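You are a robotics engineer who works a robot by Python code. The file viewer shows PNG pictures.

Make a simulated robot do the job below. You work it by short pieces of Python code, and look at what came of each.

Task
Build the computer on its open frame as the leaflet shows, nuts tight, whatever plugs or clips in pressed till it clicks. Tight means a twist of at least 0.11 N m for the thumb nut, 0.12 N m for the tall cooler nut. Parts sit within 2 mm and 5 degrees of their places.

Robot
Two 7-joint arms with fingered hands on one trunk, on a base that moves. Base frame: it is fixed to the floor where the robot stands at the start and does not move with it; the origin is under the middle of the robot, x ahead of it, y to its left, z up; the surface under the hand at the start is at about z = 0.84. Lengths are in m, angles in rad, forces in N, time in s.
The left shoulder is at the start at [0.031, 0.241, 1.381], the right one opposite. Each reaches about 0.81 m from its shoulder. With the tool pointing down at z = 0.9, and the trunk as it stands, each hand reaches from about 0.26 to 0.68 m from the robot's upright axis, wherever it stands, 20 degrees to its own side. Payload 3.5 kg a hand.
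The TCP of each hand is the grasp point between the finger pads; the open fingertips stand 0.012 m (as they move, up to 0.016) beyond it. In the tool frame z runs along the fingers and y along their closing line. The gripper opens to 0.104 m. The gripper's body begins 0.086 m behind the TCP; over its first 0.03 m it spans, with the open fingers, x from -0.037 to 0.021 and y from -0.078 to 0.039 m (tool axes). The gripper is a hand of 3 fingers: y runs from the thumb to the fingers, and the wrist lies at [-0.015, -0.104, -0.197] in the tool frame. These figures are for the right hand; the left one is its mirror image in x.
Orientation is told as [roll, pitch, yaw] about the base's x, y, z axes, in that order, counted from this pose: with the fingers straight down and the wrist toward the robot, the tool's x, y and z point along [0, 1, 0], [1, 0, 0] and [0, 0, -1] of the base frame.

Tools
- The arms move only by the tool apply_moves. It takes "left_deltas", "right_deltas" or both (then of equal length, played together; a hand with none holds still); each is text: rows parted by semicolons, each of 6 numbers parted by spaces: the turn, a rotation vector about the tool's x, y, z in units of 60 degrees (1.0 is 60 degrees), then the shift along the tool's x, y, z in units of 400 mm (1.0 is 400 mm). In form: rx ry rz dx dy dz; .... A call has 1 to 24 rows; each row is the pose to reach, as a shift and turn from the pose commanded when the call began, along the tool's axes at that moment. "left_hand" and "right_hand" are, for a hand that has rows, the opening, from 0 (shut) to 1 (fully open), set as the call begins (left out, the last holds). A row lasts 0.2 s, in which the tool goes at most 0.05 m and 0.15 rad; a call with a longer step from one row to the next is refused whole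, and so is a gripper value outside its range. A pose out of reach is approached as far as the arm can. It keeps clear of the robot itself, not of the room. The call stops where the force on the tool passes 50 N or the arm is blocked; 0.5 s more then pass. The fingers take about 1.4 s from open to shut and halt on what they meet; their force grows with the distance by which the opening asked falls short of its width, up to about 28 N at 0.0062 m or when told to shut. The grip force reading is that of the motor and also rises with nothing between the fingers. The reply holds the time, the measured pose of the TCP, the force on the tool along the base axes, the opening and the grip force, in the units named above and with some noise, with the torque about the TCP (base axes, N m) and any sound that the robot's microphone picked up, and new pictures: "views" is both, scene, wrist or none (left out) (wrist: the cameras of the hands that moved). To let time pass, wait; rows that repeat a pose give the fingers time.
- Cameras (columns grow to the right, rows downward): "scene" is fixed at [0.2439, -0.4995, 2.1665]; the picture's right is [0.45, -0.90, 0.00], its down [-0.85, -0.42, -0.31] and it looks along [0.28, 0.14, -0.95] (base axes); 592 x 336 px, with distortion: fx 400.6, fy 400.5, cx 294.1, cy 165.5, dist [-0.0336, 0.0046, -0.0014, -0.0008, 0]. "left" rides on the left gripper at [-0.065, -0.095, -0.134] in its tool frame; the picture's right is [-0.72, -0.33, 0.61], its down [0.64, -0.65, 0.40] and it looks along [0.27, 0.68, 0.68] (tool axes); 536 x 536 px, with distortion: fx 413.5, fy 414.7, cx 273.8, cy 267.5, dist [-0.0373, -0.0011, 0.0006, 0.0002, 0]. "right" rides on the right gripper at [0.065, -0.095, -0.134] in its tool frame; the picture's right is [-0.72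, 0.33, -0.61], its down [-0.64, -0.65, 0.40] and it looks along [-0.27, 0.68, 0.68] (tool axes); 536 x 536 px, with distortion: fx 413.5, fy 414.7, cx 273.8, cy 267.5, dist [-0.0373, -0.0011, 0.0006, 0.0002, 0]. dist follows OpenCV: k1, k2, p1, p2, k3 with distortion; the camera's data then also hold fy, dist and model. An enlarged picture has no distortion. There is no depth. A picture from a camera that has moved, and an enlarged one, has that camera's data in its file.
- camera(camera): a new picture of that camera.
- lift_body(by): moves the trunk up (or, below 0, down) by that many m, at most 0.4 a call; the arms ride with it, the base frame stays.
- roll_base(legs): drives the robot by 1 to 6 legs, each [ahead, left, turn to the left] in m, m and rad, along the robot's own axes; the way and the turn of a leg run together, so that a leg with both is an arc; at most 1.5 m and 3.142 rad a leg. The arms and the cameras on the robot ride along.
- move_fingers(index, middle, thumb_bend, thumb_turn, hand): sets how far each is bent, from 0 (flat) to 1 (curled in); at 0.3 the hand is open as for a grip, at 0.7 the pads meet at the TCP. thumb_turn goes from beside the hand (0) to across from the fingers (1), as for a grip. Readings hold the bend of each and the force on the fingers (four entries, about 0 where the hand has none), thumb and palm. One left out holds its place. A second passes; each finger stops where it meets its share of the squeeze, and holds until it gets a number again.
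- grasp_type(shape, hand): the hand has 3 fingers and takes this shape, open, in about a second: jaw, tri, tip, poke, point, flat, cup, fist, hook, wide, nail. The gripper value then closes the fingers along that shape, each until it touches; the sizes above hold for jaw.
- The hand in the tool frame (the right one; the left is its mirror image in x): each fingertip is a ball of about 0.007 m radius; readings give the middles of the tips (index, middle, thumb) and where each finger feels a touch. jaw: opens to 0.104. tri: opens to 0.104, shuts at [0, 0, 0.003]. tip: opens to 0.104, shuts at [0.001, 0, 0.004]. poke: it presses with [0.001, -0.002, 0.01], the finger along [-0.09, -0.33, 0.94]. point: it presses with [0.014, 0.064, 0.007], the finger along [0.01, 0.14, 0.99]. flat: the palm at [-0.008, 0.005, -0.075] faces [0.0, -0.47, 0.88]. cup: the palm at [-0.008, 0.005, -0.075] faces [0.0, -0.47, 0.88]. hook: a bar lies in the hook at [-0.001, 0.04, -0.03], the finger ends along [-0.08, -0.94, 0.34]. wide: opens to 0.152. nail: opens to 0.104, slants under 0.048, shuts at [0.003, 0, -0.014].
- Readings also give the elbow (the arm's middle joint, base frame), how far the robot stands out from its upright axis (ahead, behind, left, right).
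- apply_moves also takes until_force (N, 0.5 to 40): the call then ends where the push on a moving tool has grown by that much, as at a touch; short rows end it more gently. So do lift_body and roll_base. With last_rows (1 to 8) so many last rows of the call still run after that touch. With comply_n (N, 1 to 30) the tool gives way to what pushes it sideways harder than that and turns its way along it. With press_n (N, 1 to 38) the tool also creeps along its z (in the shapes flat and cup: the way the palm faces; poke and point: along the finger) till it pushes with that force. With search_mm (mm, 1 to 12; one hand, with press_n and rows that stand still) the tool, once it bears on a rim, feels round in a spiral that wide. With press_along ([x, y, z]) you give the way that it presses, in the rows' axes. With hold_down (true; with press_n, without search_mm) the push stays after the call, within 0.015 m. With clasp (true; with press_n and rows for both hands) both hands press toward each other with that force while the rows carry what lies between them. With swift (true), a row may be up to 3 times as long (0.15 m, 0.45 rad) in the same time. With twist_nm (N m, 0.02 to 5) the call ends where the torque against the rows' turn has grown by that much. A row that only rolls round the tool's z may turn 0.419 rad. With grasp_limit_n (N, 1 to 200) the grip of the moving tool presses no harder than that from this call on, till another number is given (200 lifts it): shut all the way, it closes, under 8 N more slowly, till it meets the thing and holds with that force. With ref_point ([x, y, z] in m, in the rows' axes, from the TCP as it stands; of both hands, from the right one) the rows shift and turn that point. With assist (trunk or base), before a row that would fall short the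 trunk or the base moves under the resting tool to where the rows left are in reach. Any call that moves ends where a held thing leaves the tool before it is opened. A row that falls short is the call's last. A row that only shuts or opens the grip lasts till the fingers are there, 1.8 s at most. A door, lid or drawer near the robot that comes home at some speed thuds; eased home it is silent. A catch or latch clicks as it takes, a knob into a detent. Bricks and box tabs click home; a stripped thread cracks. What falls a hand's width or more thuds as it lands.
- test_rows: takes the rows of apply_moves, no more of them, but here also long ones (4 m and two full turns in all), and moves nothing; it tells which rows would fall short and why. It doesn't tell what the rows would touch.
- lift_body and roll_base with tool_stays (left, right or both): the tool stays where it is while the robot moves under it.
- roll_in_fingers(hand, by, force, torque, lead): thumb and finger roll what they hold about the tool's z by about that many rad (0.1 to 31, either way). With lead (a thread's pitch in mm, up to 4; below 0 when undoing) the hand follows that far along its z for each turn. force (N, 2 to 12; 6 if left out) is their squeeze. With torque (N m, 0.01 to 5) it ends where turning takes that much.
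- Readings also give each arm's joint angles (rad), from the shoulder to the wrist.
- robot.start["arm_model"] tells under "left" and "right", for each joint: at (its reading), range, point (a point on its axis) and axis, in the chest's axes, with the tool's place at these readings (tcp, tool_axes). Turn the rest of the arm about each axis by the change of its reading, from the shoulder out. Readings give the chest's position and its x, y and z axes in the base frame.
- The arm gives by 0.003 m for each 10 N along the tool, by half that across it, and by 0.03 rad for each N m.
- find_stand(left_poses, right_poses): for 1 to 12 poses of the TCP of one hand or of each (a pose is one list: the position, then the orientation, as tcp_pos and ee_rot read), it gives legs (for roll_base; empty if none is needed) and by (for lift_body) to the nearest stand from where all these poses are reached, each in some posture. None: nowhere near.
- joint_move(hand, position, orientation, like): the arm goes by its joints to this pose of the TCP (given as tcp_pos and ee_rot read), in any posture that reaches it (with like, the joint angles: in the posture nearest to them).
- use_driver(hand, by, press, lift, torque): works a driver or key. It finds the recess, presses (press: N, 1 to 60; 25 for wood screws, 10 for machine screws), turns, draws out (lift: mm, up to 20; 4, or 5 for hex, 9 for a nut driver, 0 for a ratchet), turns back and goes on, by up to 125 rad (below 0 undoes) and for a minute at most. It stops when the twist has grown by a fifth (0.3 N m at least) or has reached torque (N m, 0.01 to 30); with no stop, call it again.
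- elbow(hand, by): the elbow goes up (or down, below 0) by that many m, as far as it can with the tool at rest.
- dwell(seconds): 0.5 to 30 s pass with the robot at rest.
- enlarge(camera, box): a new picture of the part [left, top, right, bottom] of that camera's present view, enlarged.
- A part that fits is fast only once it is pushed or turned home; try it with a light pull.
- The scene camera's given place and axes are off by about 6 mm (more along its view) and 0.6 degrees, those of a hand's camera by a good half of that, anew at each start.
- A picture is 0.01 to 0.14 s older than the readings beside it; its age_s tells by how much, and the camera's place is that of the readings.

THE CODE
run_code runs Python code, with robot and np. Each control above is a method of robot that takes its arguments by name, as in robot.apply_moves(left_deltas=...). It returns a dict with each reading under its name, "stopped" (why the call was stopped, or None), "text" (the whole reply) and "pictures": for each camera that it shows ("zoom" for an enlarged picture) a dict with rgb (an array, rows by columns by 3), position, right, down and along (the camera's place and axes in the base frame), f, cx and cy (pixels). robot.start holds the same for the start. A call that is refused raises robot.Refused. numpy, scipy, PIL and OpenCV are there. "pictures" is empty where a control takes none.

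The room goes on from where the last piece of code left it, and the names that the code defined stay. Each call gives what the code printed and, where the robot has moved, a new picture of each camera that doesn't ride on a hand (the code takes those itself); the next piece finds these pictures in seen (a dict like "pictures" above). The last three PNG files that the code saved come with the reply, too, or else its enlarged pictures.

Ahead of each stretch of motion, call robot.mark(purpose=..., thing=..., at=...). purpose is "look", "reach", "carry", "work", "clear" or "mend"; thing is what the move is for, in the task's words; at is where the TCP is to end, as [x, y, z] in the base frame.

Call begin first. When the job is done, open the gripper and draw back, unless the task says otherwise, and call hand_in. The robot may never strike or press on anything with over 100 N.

Request:
begin()

```text
The code runs in /workdir/runs/start0.
time: 0.0
left_tcp_pos: [0.4277, 0.1423, 1.144]
left_ee_rot: [0.0, 0.0, 0.0]
left_wrist_force: [0.2, 0.5, -0.6]
left_ft_torque: [0.03, 0.02, 0.01]
left_gripper_width: 0.1036
left_finger_force: 0.1
left_shape: jaw
left_bend: [0.3, 0.3, 0.3, 0.97]
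left_finger forces: [0.0, 0.0, 0.0, 0.0, 0.0, 0.1]
left_fingertips: [[-0.0062, 0.0587, 0.0028], [0.0114, 0.0597, 0.0042], [0.0003, -0.0588, 0.0022]]
left_joint angles: [0.457, 0.058, -0.351, 2.234, -0.024, -2.009, 0.344]
left_elbow: [0.1793, 0.2485, 1.1215]
right_tcp_pos: [0.4067, -0.2652, 1.1002]
right_ee_rot: [0.001, 0.001, 0.0]
right_wrist_force: [-0.3, -0.2, 0.3]
right_ft_torque: [-0.01, -0.02, 0.03]
right_gripper_width: 0.1036
right_finger_force: 0.0
right_shape: jaw
right_bend: [0.3, 0.3, 0.3, 0.97]
right_finger forces: [0.0, 0.1, 0.1, 0.0, 0.1, 0.0]
right_fingertips: [[0.0058, 0.0581, 0.003], [-0.0107, 0.059, 0.0044], [-0.0003, -0.0597, 0.0023]]
right_joint angles: [0.208, 0.461, -0.087, 2.313, 0.37, -1.756, 0.374]
right_elbow: [0.1063, -0.3727, 1.1224]
trunk travel left (down, up): [-0.476, 0.278]
robot x, y, heading: [0.0037, -0.002, -0.005]
stands out: [0.504, 0.24, 0.31, 0.44]
chest position: [0.012, 0.0006, 1.3819]
chest axes: [[0.9996, 0.0, -0.0298], [0.0, 1.0, 0.0], [0.0298, 0.0, 0.9996]]
at 0 s; pictures: scene
```

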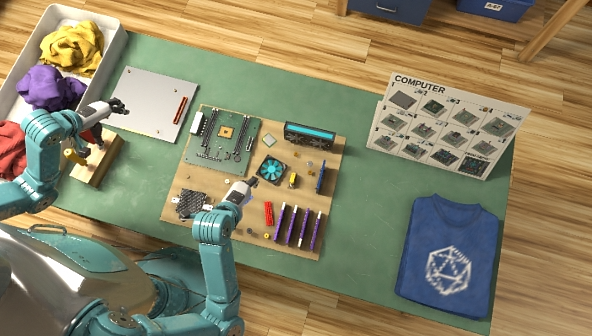

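```python
import numpy as np, cv2
from PIL import Image
print(robot.start.keys())
print(robot.start['pictures'].keys())
z=robot.enlarge(camera='scene',box=[360,65,540,185])
print(z['text'])
p=z['pictures']['zoom']; print(p['rgb'].shape,{k:v for k,v in p.items() if k!='rgb'})
z=robot.enlarge(camera='scene',box=[155,95,355,265])
z=robot.enlarge(camera='scene',box=[50,55,210,195])
print(robot.start['arm_model'])
```

```text
dict_keys(['stopped', 'text', 'time', 'left_tcp_pos', 'left_ee_rot', 'left_wrist_force', 'left_ft_torque', 'left_gripper_width', 'left_finger_force', 'left_shape', 'left_bend', 'left_finger forces', 'left_fingertips', 'left_joint angles', 'left_elbow', 'right_tcp_pos', 'right_ee_rot', 'right_wrist_force', 'right_ft_torque', 'right_gripper_width', 'right_finger_force', 'right_shape', 'right_bend', 'right_finger forces', 'right_fingertips', 'right_joint angles', 'right_elbow', 'trunk travel left (down, up)', 'robot x, y, heading', 'stands out', 'chest position', 'chest axes', 'pictures', 'arm_model'])
dict_keys(['scene', 'right', 'left'])
2.75 times; it has an f, cx and cy of its own
(335, 592, 3) {'position': array([ 0.2439, -0.4995,  2.1665]), 'right': array([ 0.4454, -0.8953,  0.    ]), 'down': array([-0.8514, -0.4236, -0.3094]), 'along': array([ 0.277 ,  0.1378, -0.9509]), 'f': 1100.8, 'cx': -137.8, 'cy': 279.6, 'age_s': 0.02}
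{'left': {'at': [0.45675, 0.05672, -0.35116, 2.23332, -0.02513, -2.00835, 0.34418], 'range': [[-1.15192, 2.96706], [-0.40143, 2.56563], [-2.56563, 2.56563], [0.03491, 2.51327], [-2.86234, 2.86234], [-2.00713, 2.00713], [-3.00197, 3.00197]], 'point': [[0.02, 0.1735, 0.0], [0.02, 0.2405, 0.0], [0.0598, 0.2457, -0.0811], [0.1773, 0.2478, -0.2589], [0.2379, 0.2158, -0.1952], [0.3138, 0.1579, -0.0317], [0.3481, 0.1579, -0.0746]], 'axis': [[0.0, -1.0, 0.0], [0.8975, 0.0, 0.441], [-0.4403, -0.0568, 0.896], [-0.2852, -0.9375, -0.1995], [-0.4004, 0.3057, -0.8638], [-0.2633, -0.9413, -0.2111], [-0.6253, -0.0001, 0.7804]], 'slides': [False, False, False, False, False, False, False], 'tcp': [0.424, 0.1428, -0.2257], 'tool_axes': [[0.0, 1.0, 0.0001], [0.9996, 0.0, 0.0298], [0.0298, 0.0001, -0.9996]]}, 'right': {'at': [0.20752, 0.46112, -0.08796, 2.31291, 0.37053, -1.75493, 0.37298], 'range': [[-1.15192, 2.96706], [-0.40143, 2.56563], [-2.56563, 2.56563], [0.03491, 2.51327], [-2.86234, 2.86234], [-2.00713, 2.00713], [-3.00197, 3.00197]], 'point': [[0.02, -0.1735, 0.0], [0.02, -0.2405, 0.0], [0.0367, -0.2808, -0.0793], [0.1039, -0.3725, -0.2595], [0.1803, -0.3484, -0.2111], [0.2938, -0.2805, -0.0757], [0.3282, -0.2805, -0.1186]], 'axis': [[0.0, -1.0, 0.0], [-0.9786, 0.0, -0.206], [0.1845, -0.445, -0.8763], [-0.0053, -0.8921, 0.4518], [0.5997, 0.3587, 0.7154], [0.2848, -0.931, 0.2281], [0.6254, 0.0001, -0.7803]], 'slides': [False, False, False, False, False, False, False], 'tcp': [0.4041, -0.2654, -0.2697], 'tool_axes': [[-0.0005, 1.0, -0.0003], [0.9996, 0.0005, 0.0299], [0.0299, -0.0003, -0.9996]]}}
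at 0 s; pictures: 002_zoom.png, 003_zoom.png, 004_zoom.png
```

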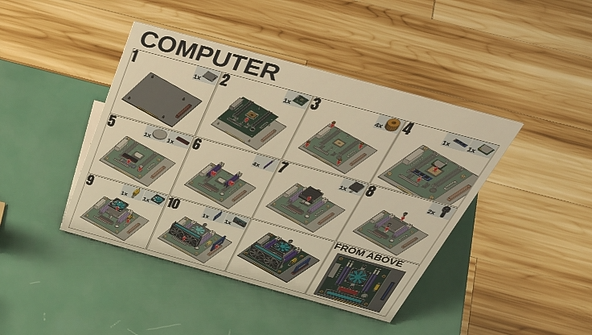

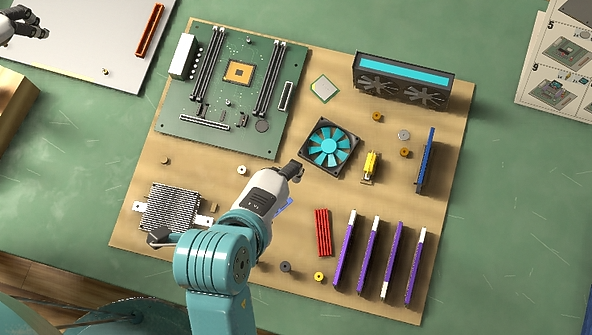

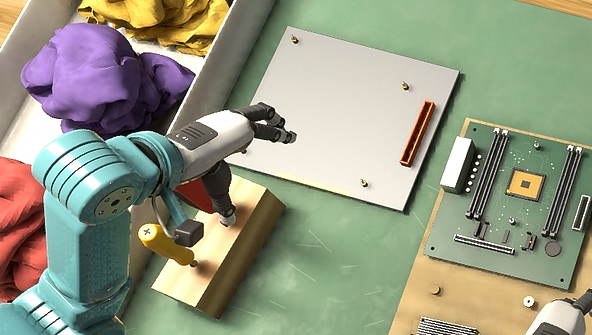

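```python
def zoom(cam,box):
    return robot.enlarge(camera=cam,box=[int(b) for b in box])['pictures']['zoom']
def save(img,name,s=1):
    if isinstance(img,dict): img=img['rgb']
    img=np.ascontiguousarray(img).astype(np.uint8)
    if s!=1: img=cv2.resize(img,None,fx=s,fy=s,interpolation=cv2.INTER_CUBIC)
    Image.fromarray(img).save(name)
a=zoom('scene',[372,78,462,128]); print(a['rgb'].shape,a['f'])
b=zoom('scene',[440,90,530,140])
c=zoom('scene',[365,108,455,158])
save(a,'a.png',2);save(b,'b.png',2);save(c,'c.png',2)
```

```text
(335, 592, 3) 2600.3
at 0 s; pictures: a.png, b.png, c.png
```

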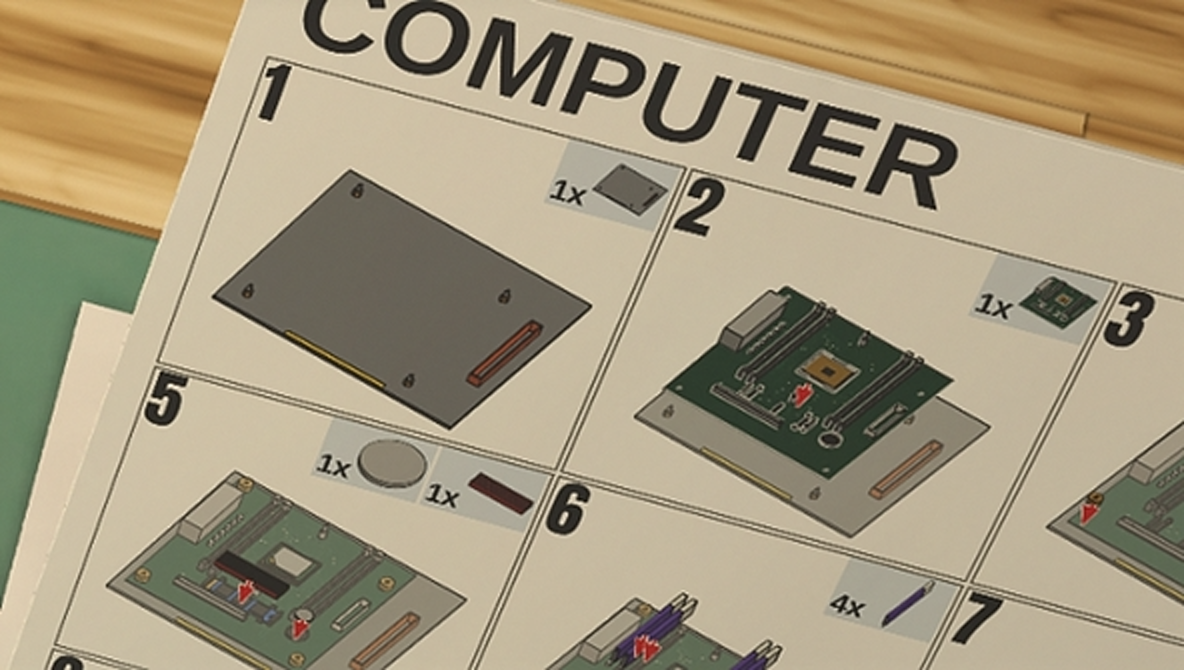

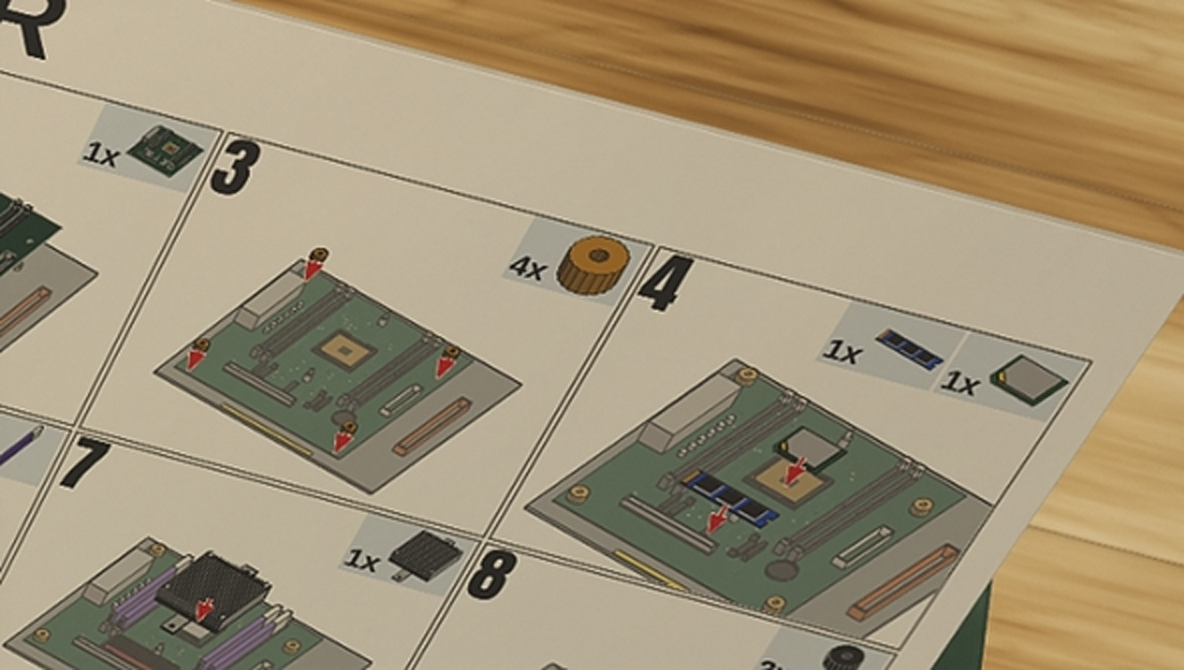

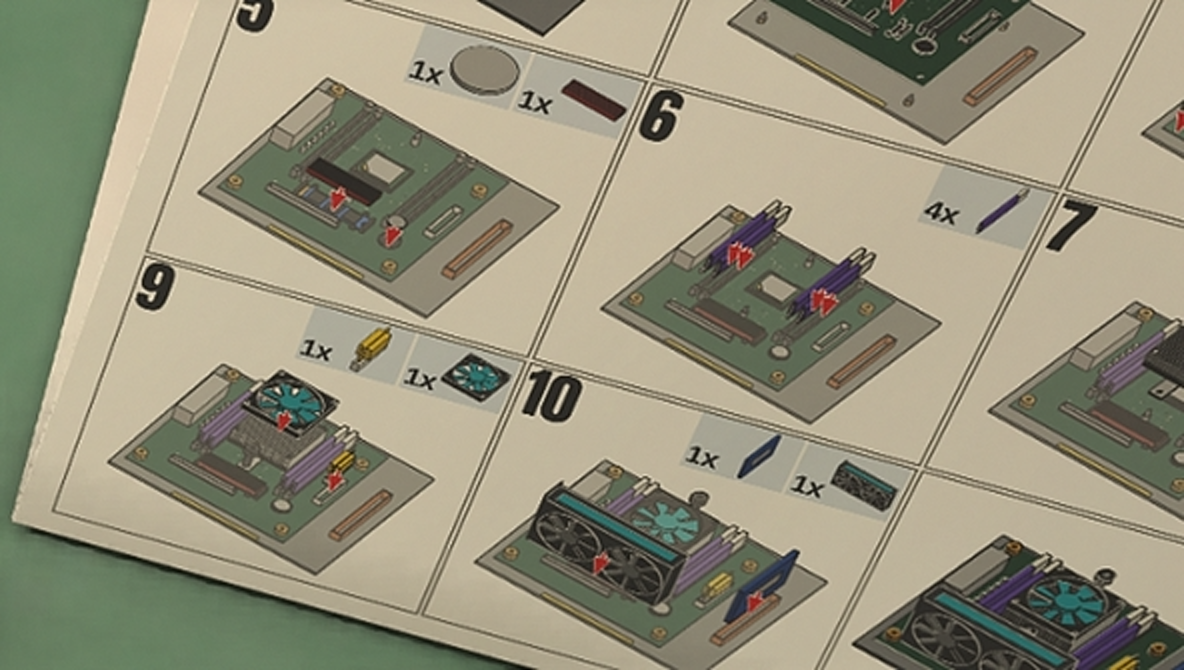

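```python
a=zoom('scene',[425,115,515,165])
b=zoom('scene',[415,135,505,185])
save(a,'a.png',2);save(b,'b.png',2)
for k in ['left','right']:
    print({kk:v for kk,v in robot.start['pictures'][k].items() if kk!='rgb'})
save(np.hstack([robot.start['pictures']['left']['rgb'],robot.start['pictures']['right']['rgb']]),'c.png')
```

```text
{'position': array([0.3326, 0.0781, 1.2775]), 'right': array([-0.3268, -0.7178, -0.6148]), 'down': array([-0.6522,  0.642 , -0.4031]), 'along': array([ 0.684 ,  0.2692, -0.678 ]), 'f': 413.5, 'cx': 273.8, 'cy': 267.5, 'fy': 414.7, 'dist': array([-0.0373, -0.0011,  0.0006,  0.0002,  0.    ]), 'model': 'radial', 'age_s': 0.022}
{'position': array([ 0.3116, -0.2006,  1.2348]), 'right': array([ 0.3258, -0.7187,  0.6142]), 'down': array([-0.6528, -0.641 , -0.4037]), 'along': array([ 0.6838, -0.2694, -0.6781]), 'f': 413.5, 'cx': 273.8, 'cy': 267.5, 'fy': 414.7, 'dist': array([-0.0373, -0.0011,  0.0006,  0.0002,  0.    ]), 'model': 'radial', 'age_s': 0.043}
at 0 s; pictures: a.png, b.png, c.png
```

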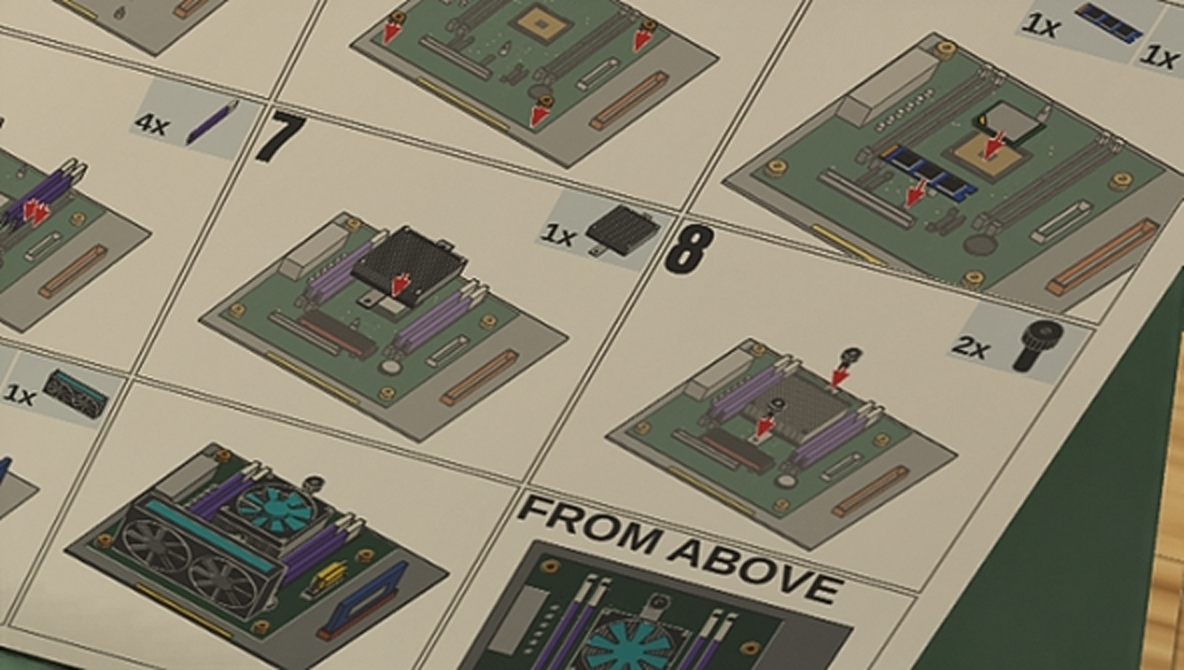

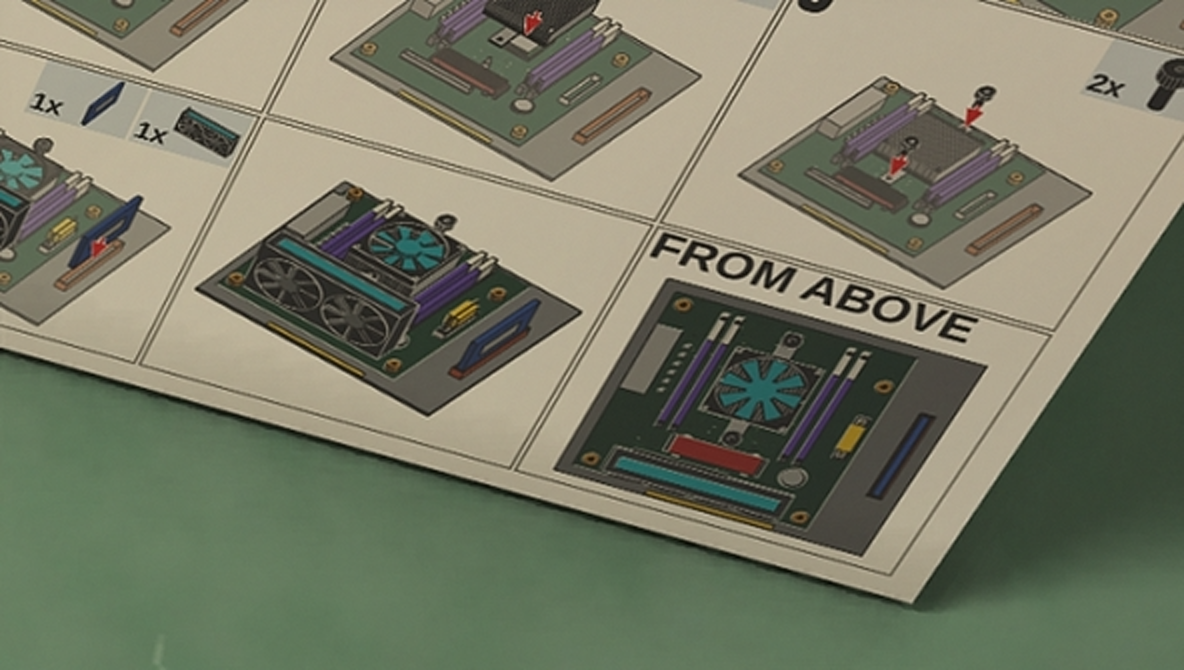

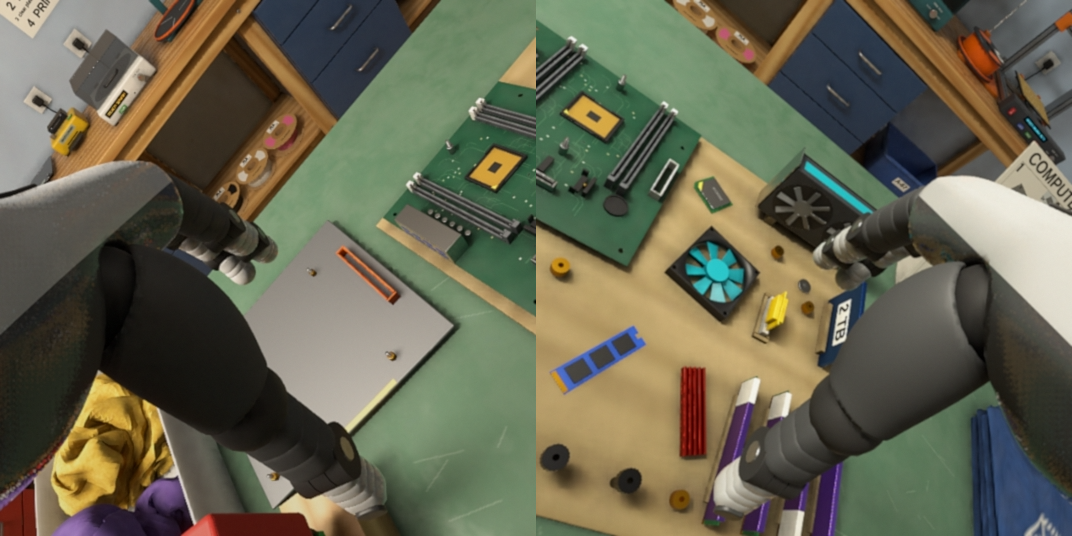

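```python
from scipy.spatial.transform import Rotation as Rot
def camR(p): return np.array([p['right'],p['down'],p['along']],float)
def proj(p,P):
    P=np.asarray(P,float); q=(P-p['position'])@camR(p).T
    x=q[...,0]/q[...,2]; y=q[...,1]/q[...,2]
    if p.get('dist') is not None:
        k1,k2,p1,p2,k3=p['dist']; r2=x*x+y*y; s=1+k1*r2+k2*r2*r2
        x,y=x*s+2*p1*x*y+p2*(r2+2*x*x), y*s+p1*(r2+2*y*y)+2*p2*x*y
    return np.stack([p['f']*x+p['cx'],p.get('fy',p['f'])*y+p['cy']],-1)
def ray(p,uv):
    uv=np.asarray(uv,float)
    x=(uv[...,0]-p['cx'])/p['f']; y=(uv[...,1]-p['cy'])/p.get('fy',p['f'])
    if p.get('dist') is not None:
        k1,k2,p1,p2,k3=p['dist']; x0,y0=x.copy(),y.copy()
        for _ in range(10):
            r2=x*x+y*y; s=1+k1*r2+k2*r2*r2
            x,y=(x0-2*p1*x*y-p2*(r2+2*x*x))/s,(y0-p1*(r2+2*y*y)-2*p2*x*y)/s
    d=np.stack([x,y,np.ones_like(x)],-1)@np.linalg.inv(camR(p)).T
    return d/np.linalg.norm(d,axis=-1,keepdims=True)
def onz(p,uv,z):
    d=ray(p,uv); t=(z-p['position'][2])/d[...,2]
    return p['position']+d*np.asarray(t)[...,None]
def tri(obs):
    A=np.zeros((3,3));b=np.zeros(3)
    for p,uv in obs:
        d=ray(p,uv);M=np.eye(3)-np.outer(d,d);A+=M;b+=M@p['position']
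    X=np.linalg.solve(A,b)
    return X,[float(np.linalg.norm(np.cross(X-p['position'],ray(p,uv)))) for p,uv in obs]
def ortho(ps,x0,x1,y0,y1,z,res=0.0005,grid=0.05):
    # picture: up=+x, left=+y
    if isinstance(ps,dict): ps=[ps]
    H=int(round((x1-x0)/res));W=int(round((y1-y0)/res))
    X,Y=np.meshgrid(x1-np.arange(H)*res,y1-np.arange(W)*res,indexing='ij')
    P=np.stack([X,Y,np.full_like(X,z)],-1)
    out=np.zeros((H,W,3),np.uint8);best=np.zeros((H,W))
    for p in ps:
        uv=proj(p,P).astype(np.float32);h,w=p['rgb'].shape[:2]
        m=np.minimum(np.minimum(uv[...,0],w-1-uv[...,0]),np.minimum(uv[...,1],h-1-uv[...,1]))
        im=cv2.remap(np.ascontiguousarray(p['rgb']),uv[...,0],uv[...,1],cv2.INTER_CUBIC)
        k=m>best;out[k]=im[k];best[k]=m[k]
    if grid:
        for x in np.arange(np.ceil(x0/grid)*grid,x1,grid):
            r=int(round((x1-x)/res));cv2.line(out,(0,r),(12,r),(255,255,255),1);cv2.putText(out,'%.3f'%x,(14,r+4),0,0.4,(255,255,255),1)
        for y in np.arange(np.ceil(y0/grid)*grid,y1,grid):
            c=int(round((y1-y)/res));cv2.line(out,(c,0),(c,12),(255,255,255),1);cv2.putText(out,'%.3f'%y,(c-20,24),0,0.4,(255,255,255),1)
    return out
def tiles(cam,l,t,r,b,w=96,h=54):
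    ps=[]
    for y in np.arange(t,b,h-8):
        for x in np.arange(l,r,w-8):
            ps.append(zoom(cam,[x,y,x+w,y+h]))
    return ps
S0=tiles('scene',60,60,350,265)
print(len(S0))
save(ortho(S0,0.25,0.80,-0.45,0.12,0.845),'a.png')
save(ortho(S0,0.25,0.80,-0.02,0.50,0.845),'b.png')
```

```text
20
at 0 s; pictures: a.png, b.png
```

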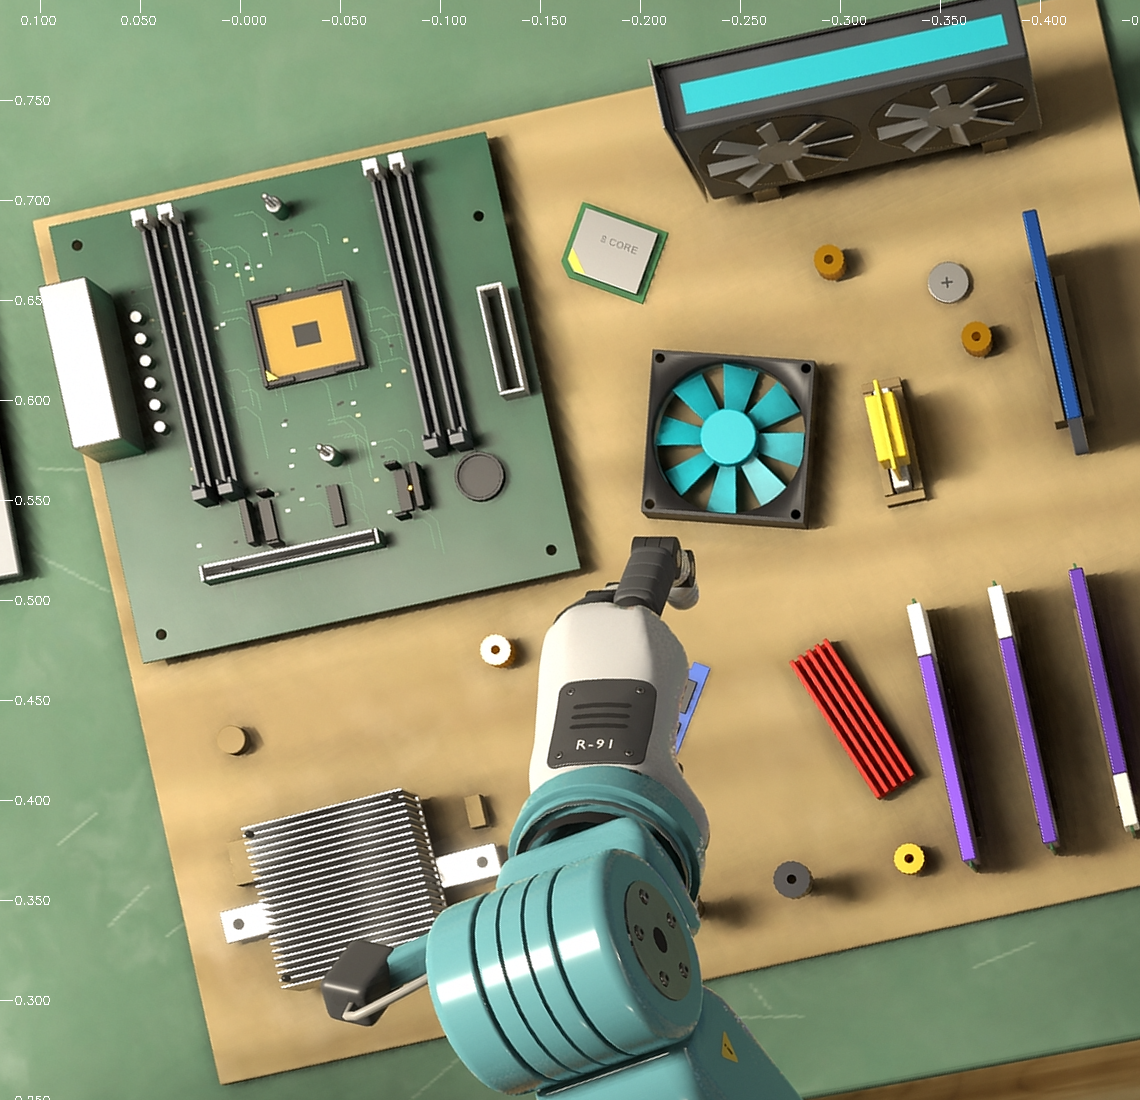

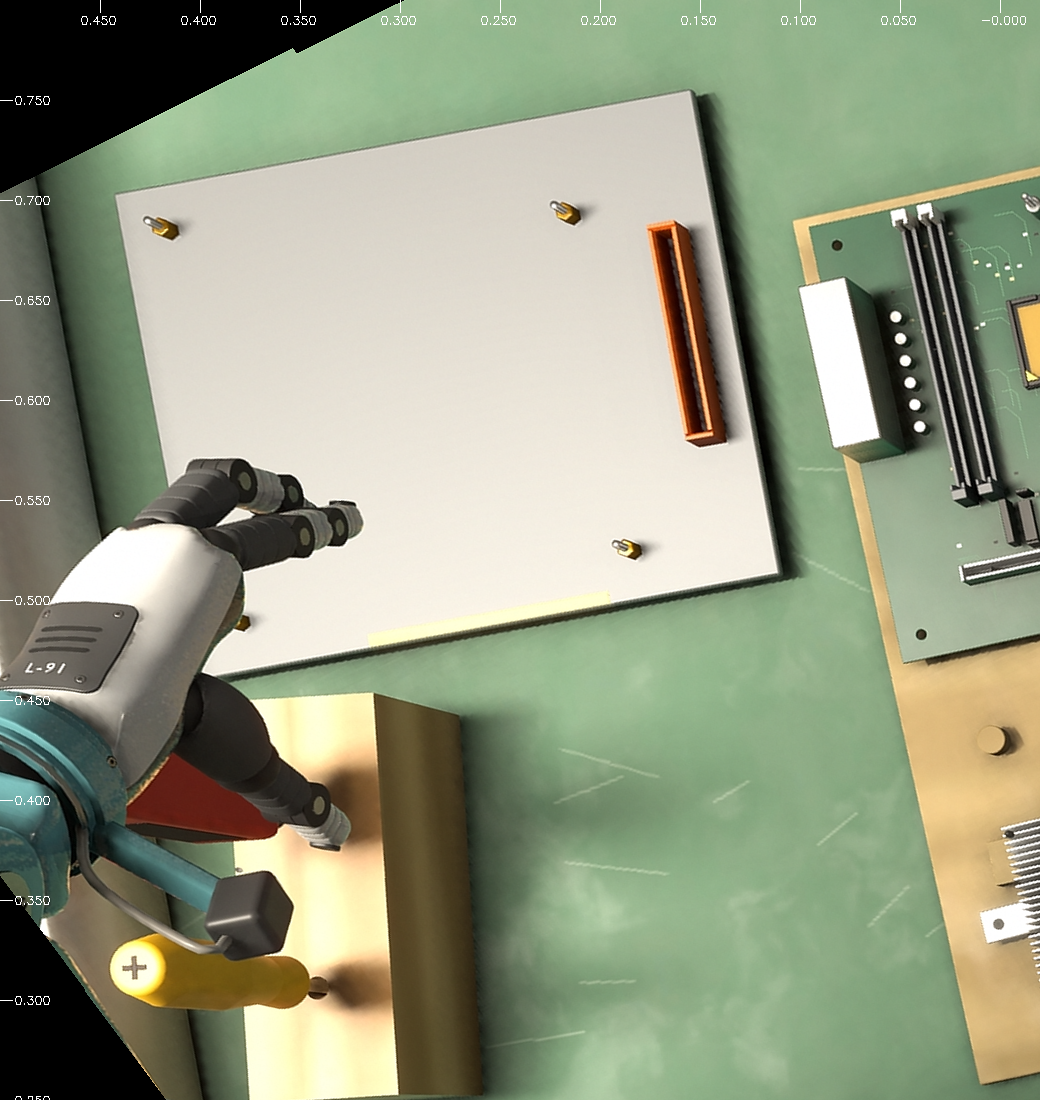

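```python
R0=tiles('right',0,0,330,530,w=120,h=120)
L0=tiles('left',230,80,536,520,w=120,h=120)
print(len(R0),R0[0]['rgb'].shape,R0[0]['f'])
save(ortho(R0,0.25,0.80,-0.45,0.12,0.845),'a.png')
save(ortho(L0,0.35,0.85,-0.10,0.45,0.845),'b.png')
a=zoom('scene',[290,150,345,255]); b=zoom('scene',[260,190,350,255]); save(b,'c.png',2)
```

```text
Traceback (most recent call last):
  File "code5", line 2, in <module>
    R0=tiles('right',0,0,330,530,w=120,h=120)
  File "code4", line 52, in tiles
    ps.append(zoom(cam,[x,y,x+w,y+h]))
              ~~~~^^^^^^^^^^^^^^^^^^^
  File "code2", line 3, in zoom
    return robot.enlarge(camera=cam,box=[int(b) for b in box])['pictures']['zoom']
           ~~~~~~~~~~~~~^^^^^^^^^^^^^^^^^^^^^^^^^^^^^^^^^^^^^^
Refused: 568 is not a number from 0 to 536
at 0 s; pictures: 039_zoom.png, 040_zoom.png, 041_zoom.png
```

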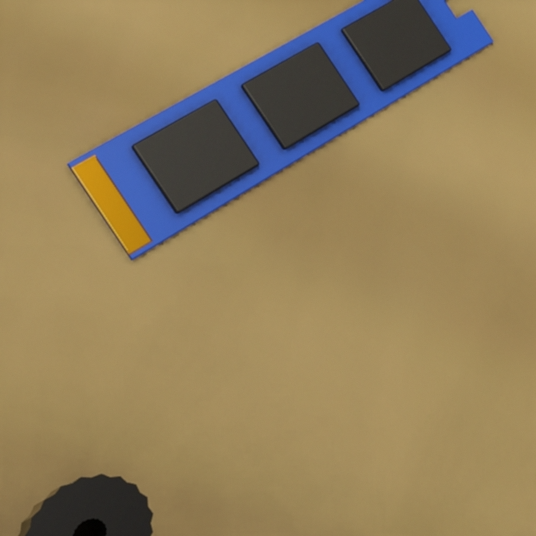

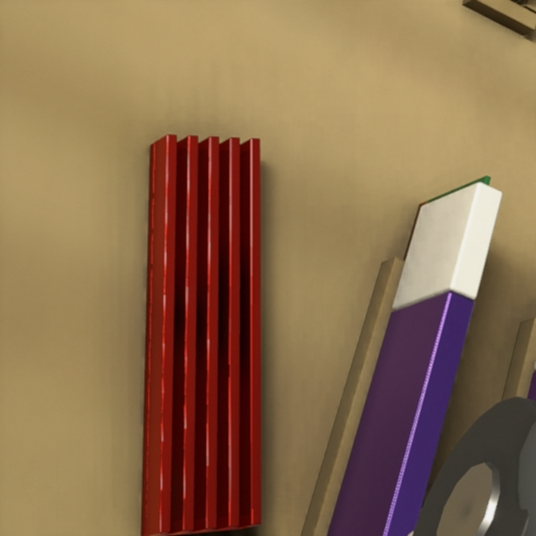

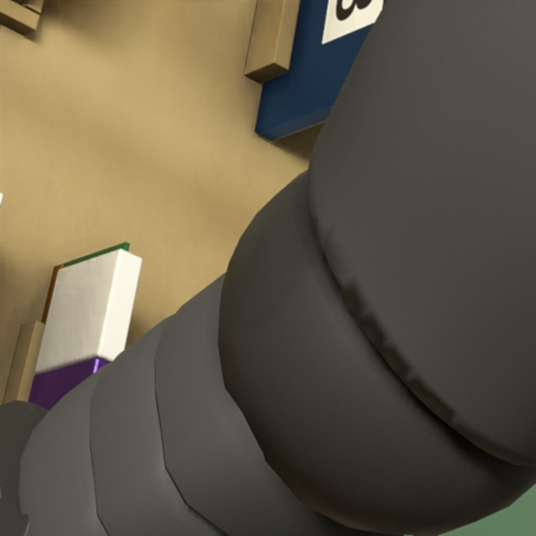

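```python
def tiles(cam,l,t,r,b,w=96,h=54):
    W,H=(592,336) if cam=='scene' else (536,536)
    ps=[]
    nx=max(1,int(np.ceil((r-l-8)/(w-8))));ny=max(1,int(np.ceil((b-t-8)/(h-8))))
    for y in np.linspace(t,max(t,b-h),ny):
        for x in np.linspace(l,max(l,r-w),nx):
            x=int(np.clip(x,0,W-w));y=int(np.clip(y,0,H-h))
            ps.append(zoom(cam,[x,y,x+w,y+h]))
    return ps
R0=tiles('right',0,0,340,536,w=130,h=130)
L0=tiles('left',230,80,536,520,w=130,h=130)
print(len(R0),R0[0]['rgb'].shape,R0[0]['f'])
save(ortho(R0,0.25,0.80,-0.45,0.12,0.845),'a.png')
save(ortho(L0,0.35,0.85,-0.10,0.45,0.845),'b.png')
b=zoom('scene',[250,195,346,255]); save(b,'c.png',2)
```

```text
15 (536, 536, 3) 1594.7
at 0 s; pictures: a.png, b.png, c.png
```

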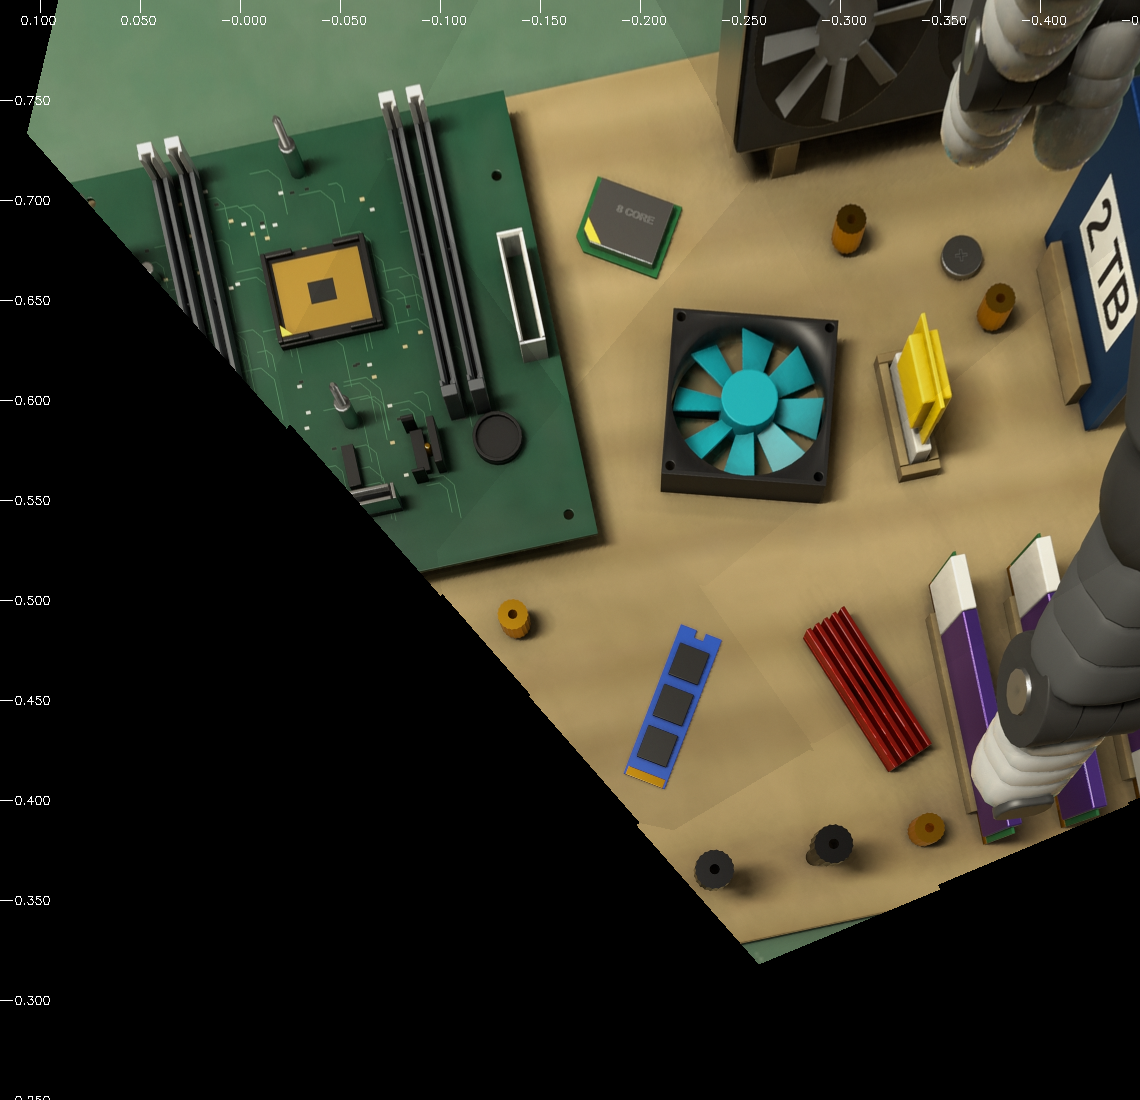

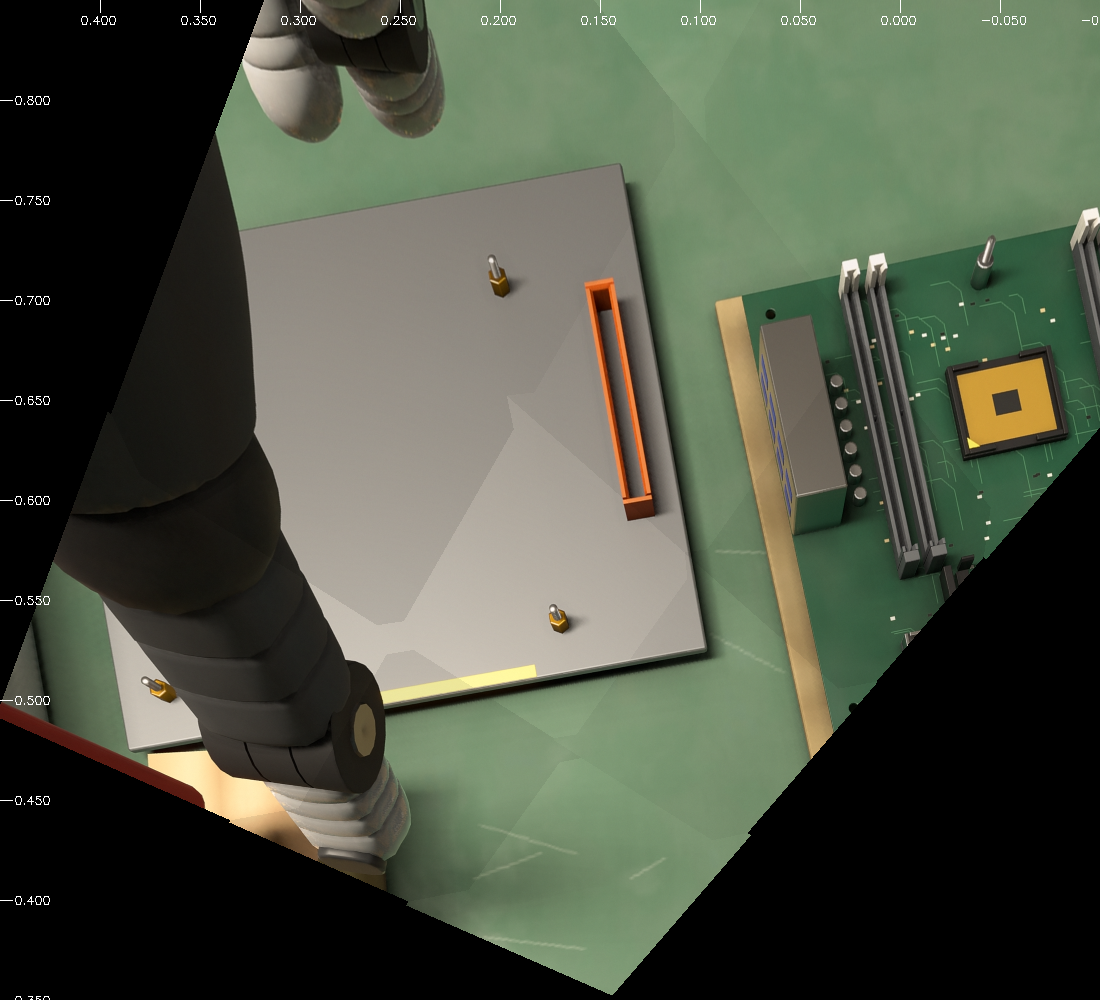

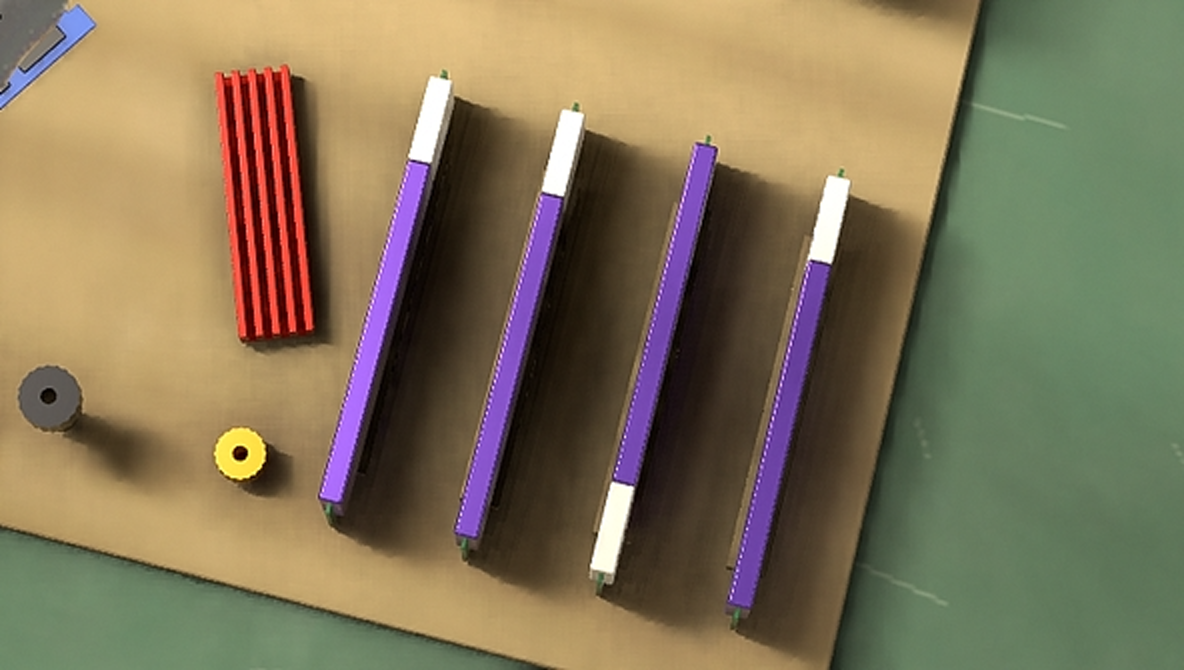

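```python
import time
def fs(**k):
    try:
        r=robot.find_stand(**k); print(r['text'])
    except Exception as e: print('ERR',e)
a=0.19
fs(right_poses=[[0.70,0.41,0.87,0,0,1.0]])
fs(right_poses=[[0.70,0.41,0.87,0,0,1.0],[0.76,-0.31,0.93,0,0,a],[0.46,-0.47,0.88,0,0,a+1.57]])
fs(right_poses=[[0.70,0.41,0.87,0,0,1.0],[0.76,-0.31,0.93,0,0,a],[0.46,-0.47,0.88,0,0,a+1.57],[0.46,-0.43,0.88,0,0,a-1.57],[0.64,0.36,0.89,0,0,a+1.57],[0.53,0.3,0.95,0,0,a]])
fs(left_poses=[[0.70,0.41,0.87,0,0,0],[0.62,0.05,0.87,0,0,a-1.57]])
fs(left_poses=[[0.70,0.41,0.87,0,0,0],[0.76,-0.31,0.93,0,0,a],[0.46,-0.47,0.88,0,0,a-1.57]])
save(ortho([robot.start['pictures']['scene']],-0.4,1.1,-1.3,0.8,0.84,res=0.002,grid=0.1),'a.png')
help(robot.mark)
```

```text
legs: [[0.0, 0.075, 0.0], [0.0, 0.0, 1.047]]
by: -0.3
legs: [[0.075, -0.15, 0.0], [0.0, 0.0, 1.571]]
by: -0.2
legs: [[0.075, -0.15, 0.0], [0.0, 0.0, 1.571]]
by: -0.2
legs: [[0.0, 0.0, -0.262]]
by: -0.3
legs: [[0.0, 0.0, -1.047]]
by: -0.3
Help on function call in module __main__:

call(**given)
at 0 s; pictures: scene, a.png
```

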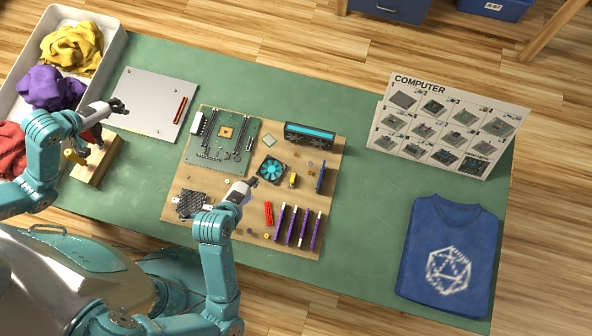

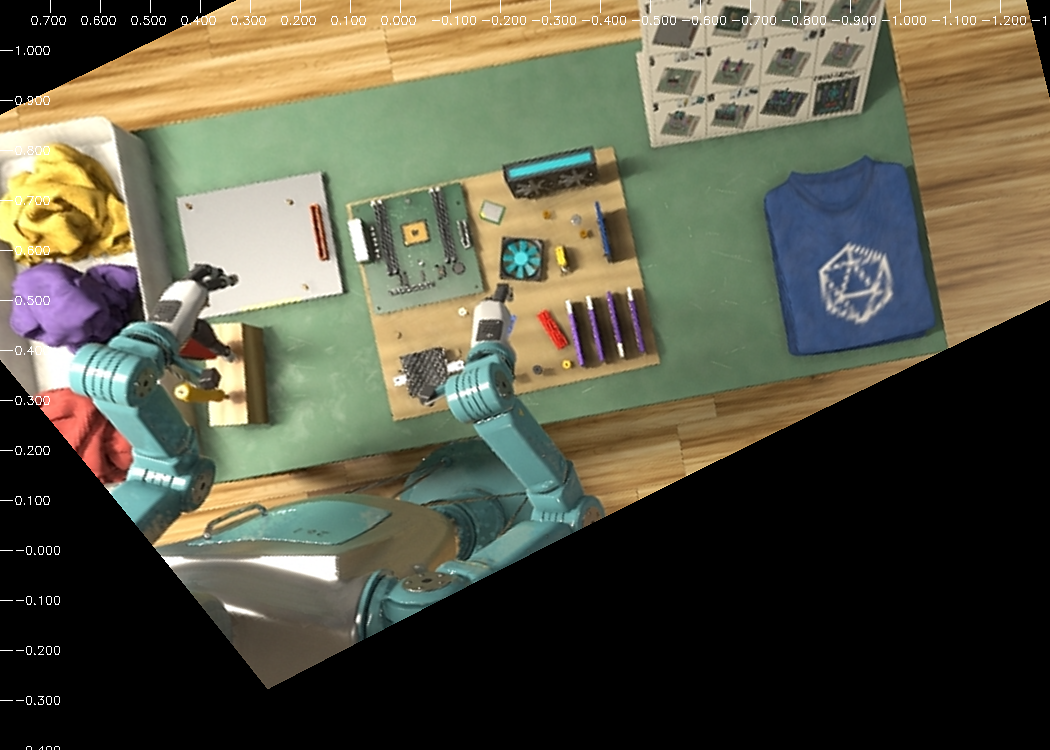

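```python
for i in range(4):
    r=robot.camera(camera='right'); p=r['pictures']['right']; print(p['position'],p['right'],p['along'],[k for k in r.keys()][:6])
print(r['text'])
for p in R0[:3]: print(p['position'],p['right'],p['along'],p['f'],p['cx'],p['cy'])
save(zoom('right',[0,130,140,290]),'a.png',2)
save(zoom('left',[370,170,500,300]),'b.png',2)
save(zoom('right',[0,20,180,200]),'c.png',2)
```

```text
[ 0.3116 -0.2006  1.2348] [ 0.3258 -0.7187  0.6142] [ 0.6838 -0.2694 -0.6781] ['stopped', 'text', 'taken', 'pictures']
[ 0.3116 -0.2006  1.2348] [ 0.3258 -0.7187  0.6142] [ 0.6838 -0.2694 -0.6781] ['stopped', 'text', 'taken', 'pictures']
[ 0.3116 -0.2006  1.2348] [ 0.3258 -0.7187  0.6142] [ 0.6838 -0.2694 -0.6781] ['stopped', 'text', 'taken', 'pictures']
[ 0.3116 -0.2006  1.2348] [ 0.3258 -0.7187  0.6142] [ 0.6838 -0.2694 -0.6781] ['stopped', 'text', 'taken', 'pictures']
taken
[ 0.3116 -0.2006  1.2348] [ 0.3258 -0.7187  0.6142] [ 0.6838 -0.2694 -0.6781] 1594.7 1095.7 1069.1
[ 0.3116 -0.2006  1.2348] [ 0.3258 -0.7187  0.6142] [ 0.6838 -0.2694 -0.6781] 1633.5 686.8 1080.3
[ 0.3116 -0.2006  1.2348] [ 0.3258 -0.7187  0.6142] [ 0.6838 -0.2694 -0.6781] 1653.1 263.1 1086.5
at 0 s; pictures: a.png, b.png, c.png
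```

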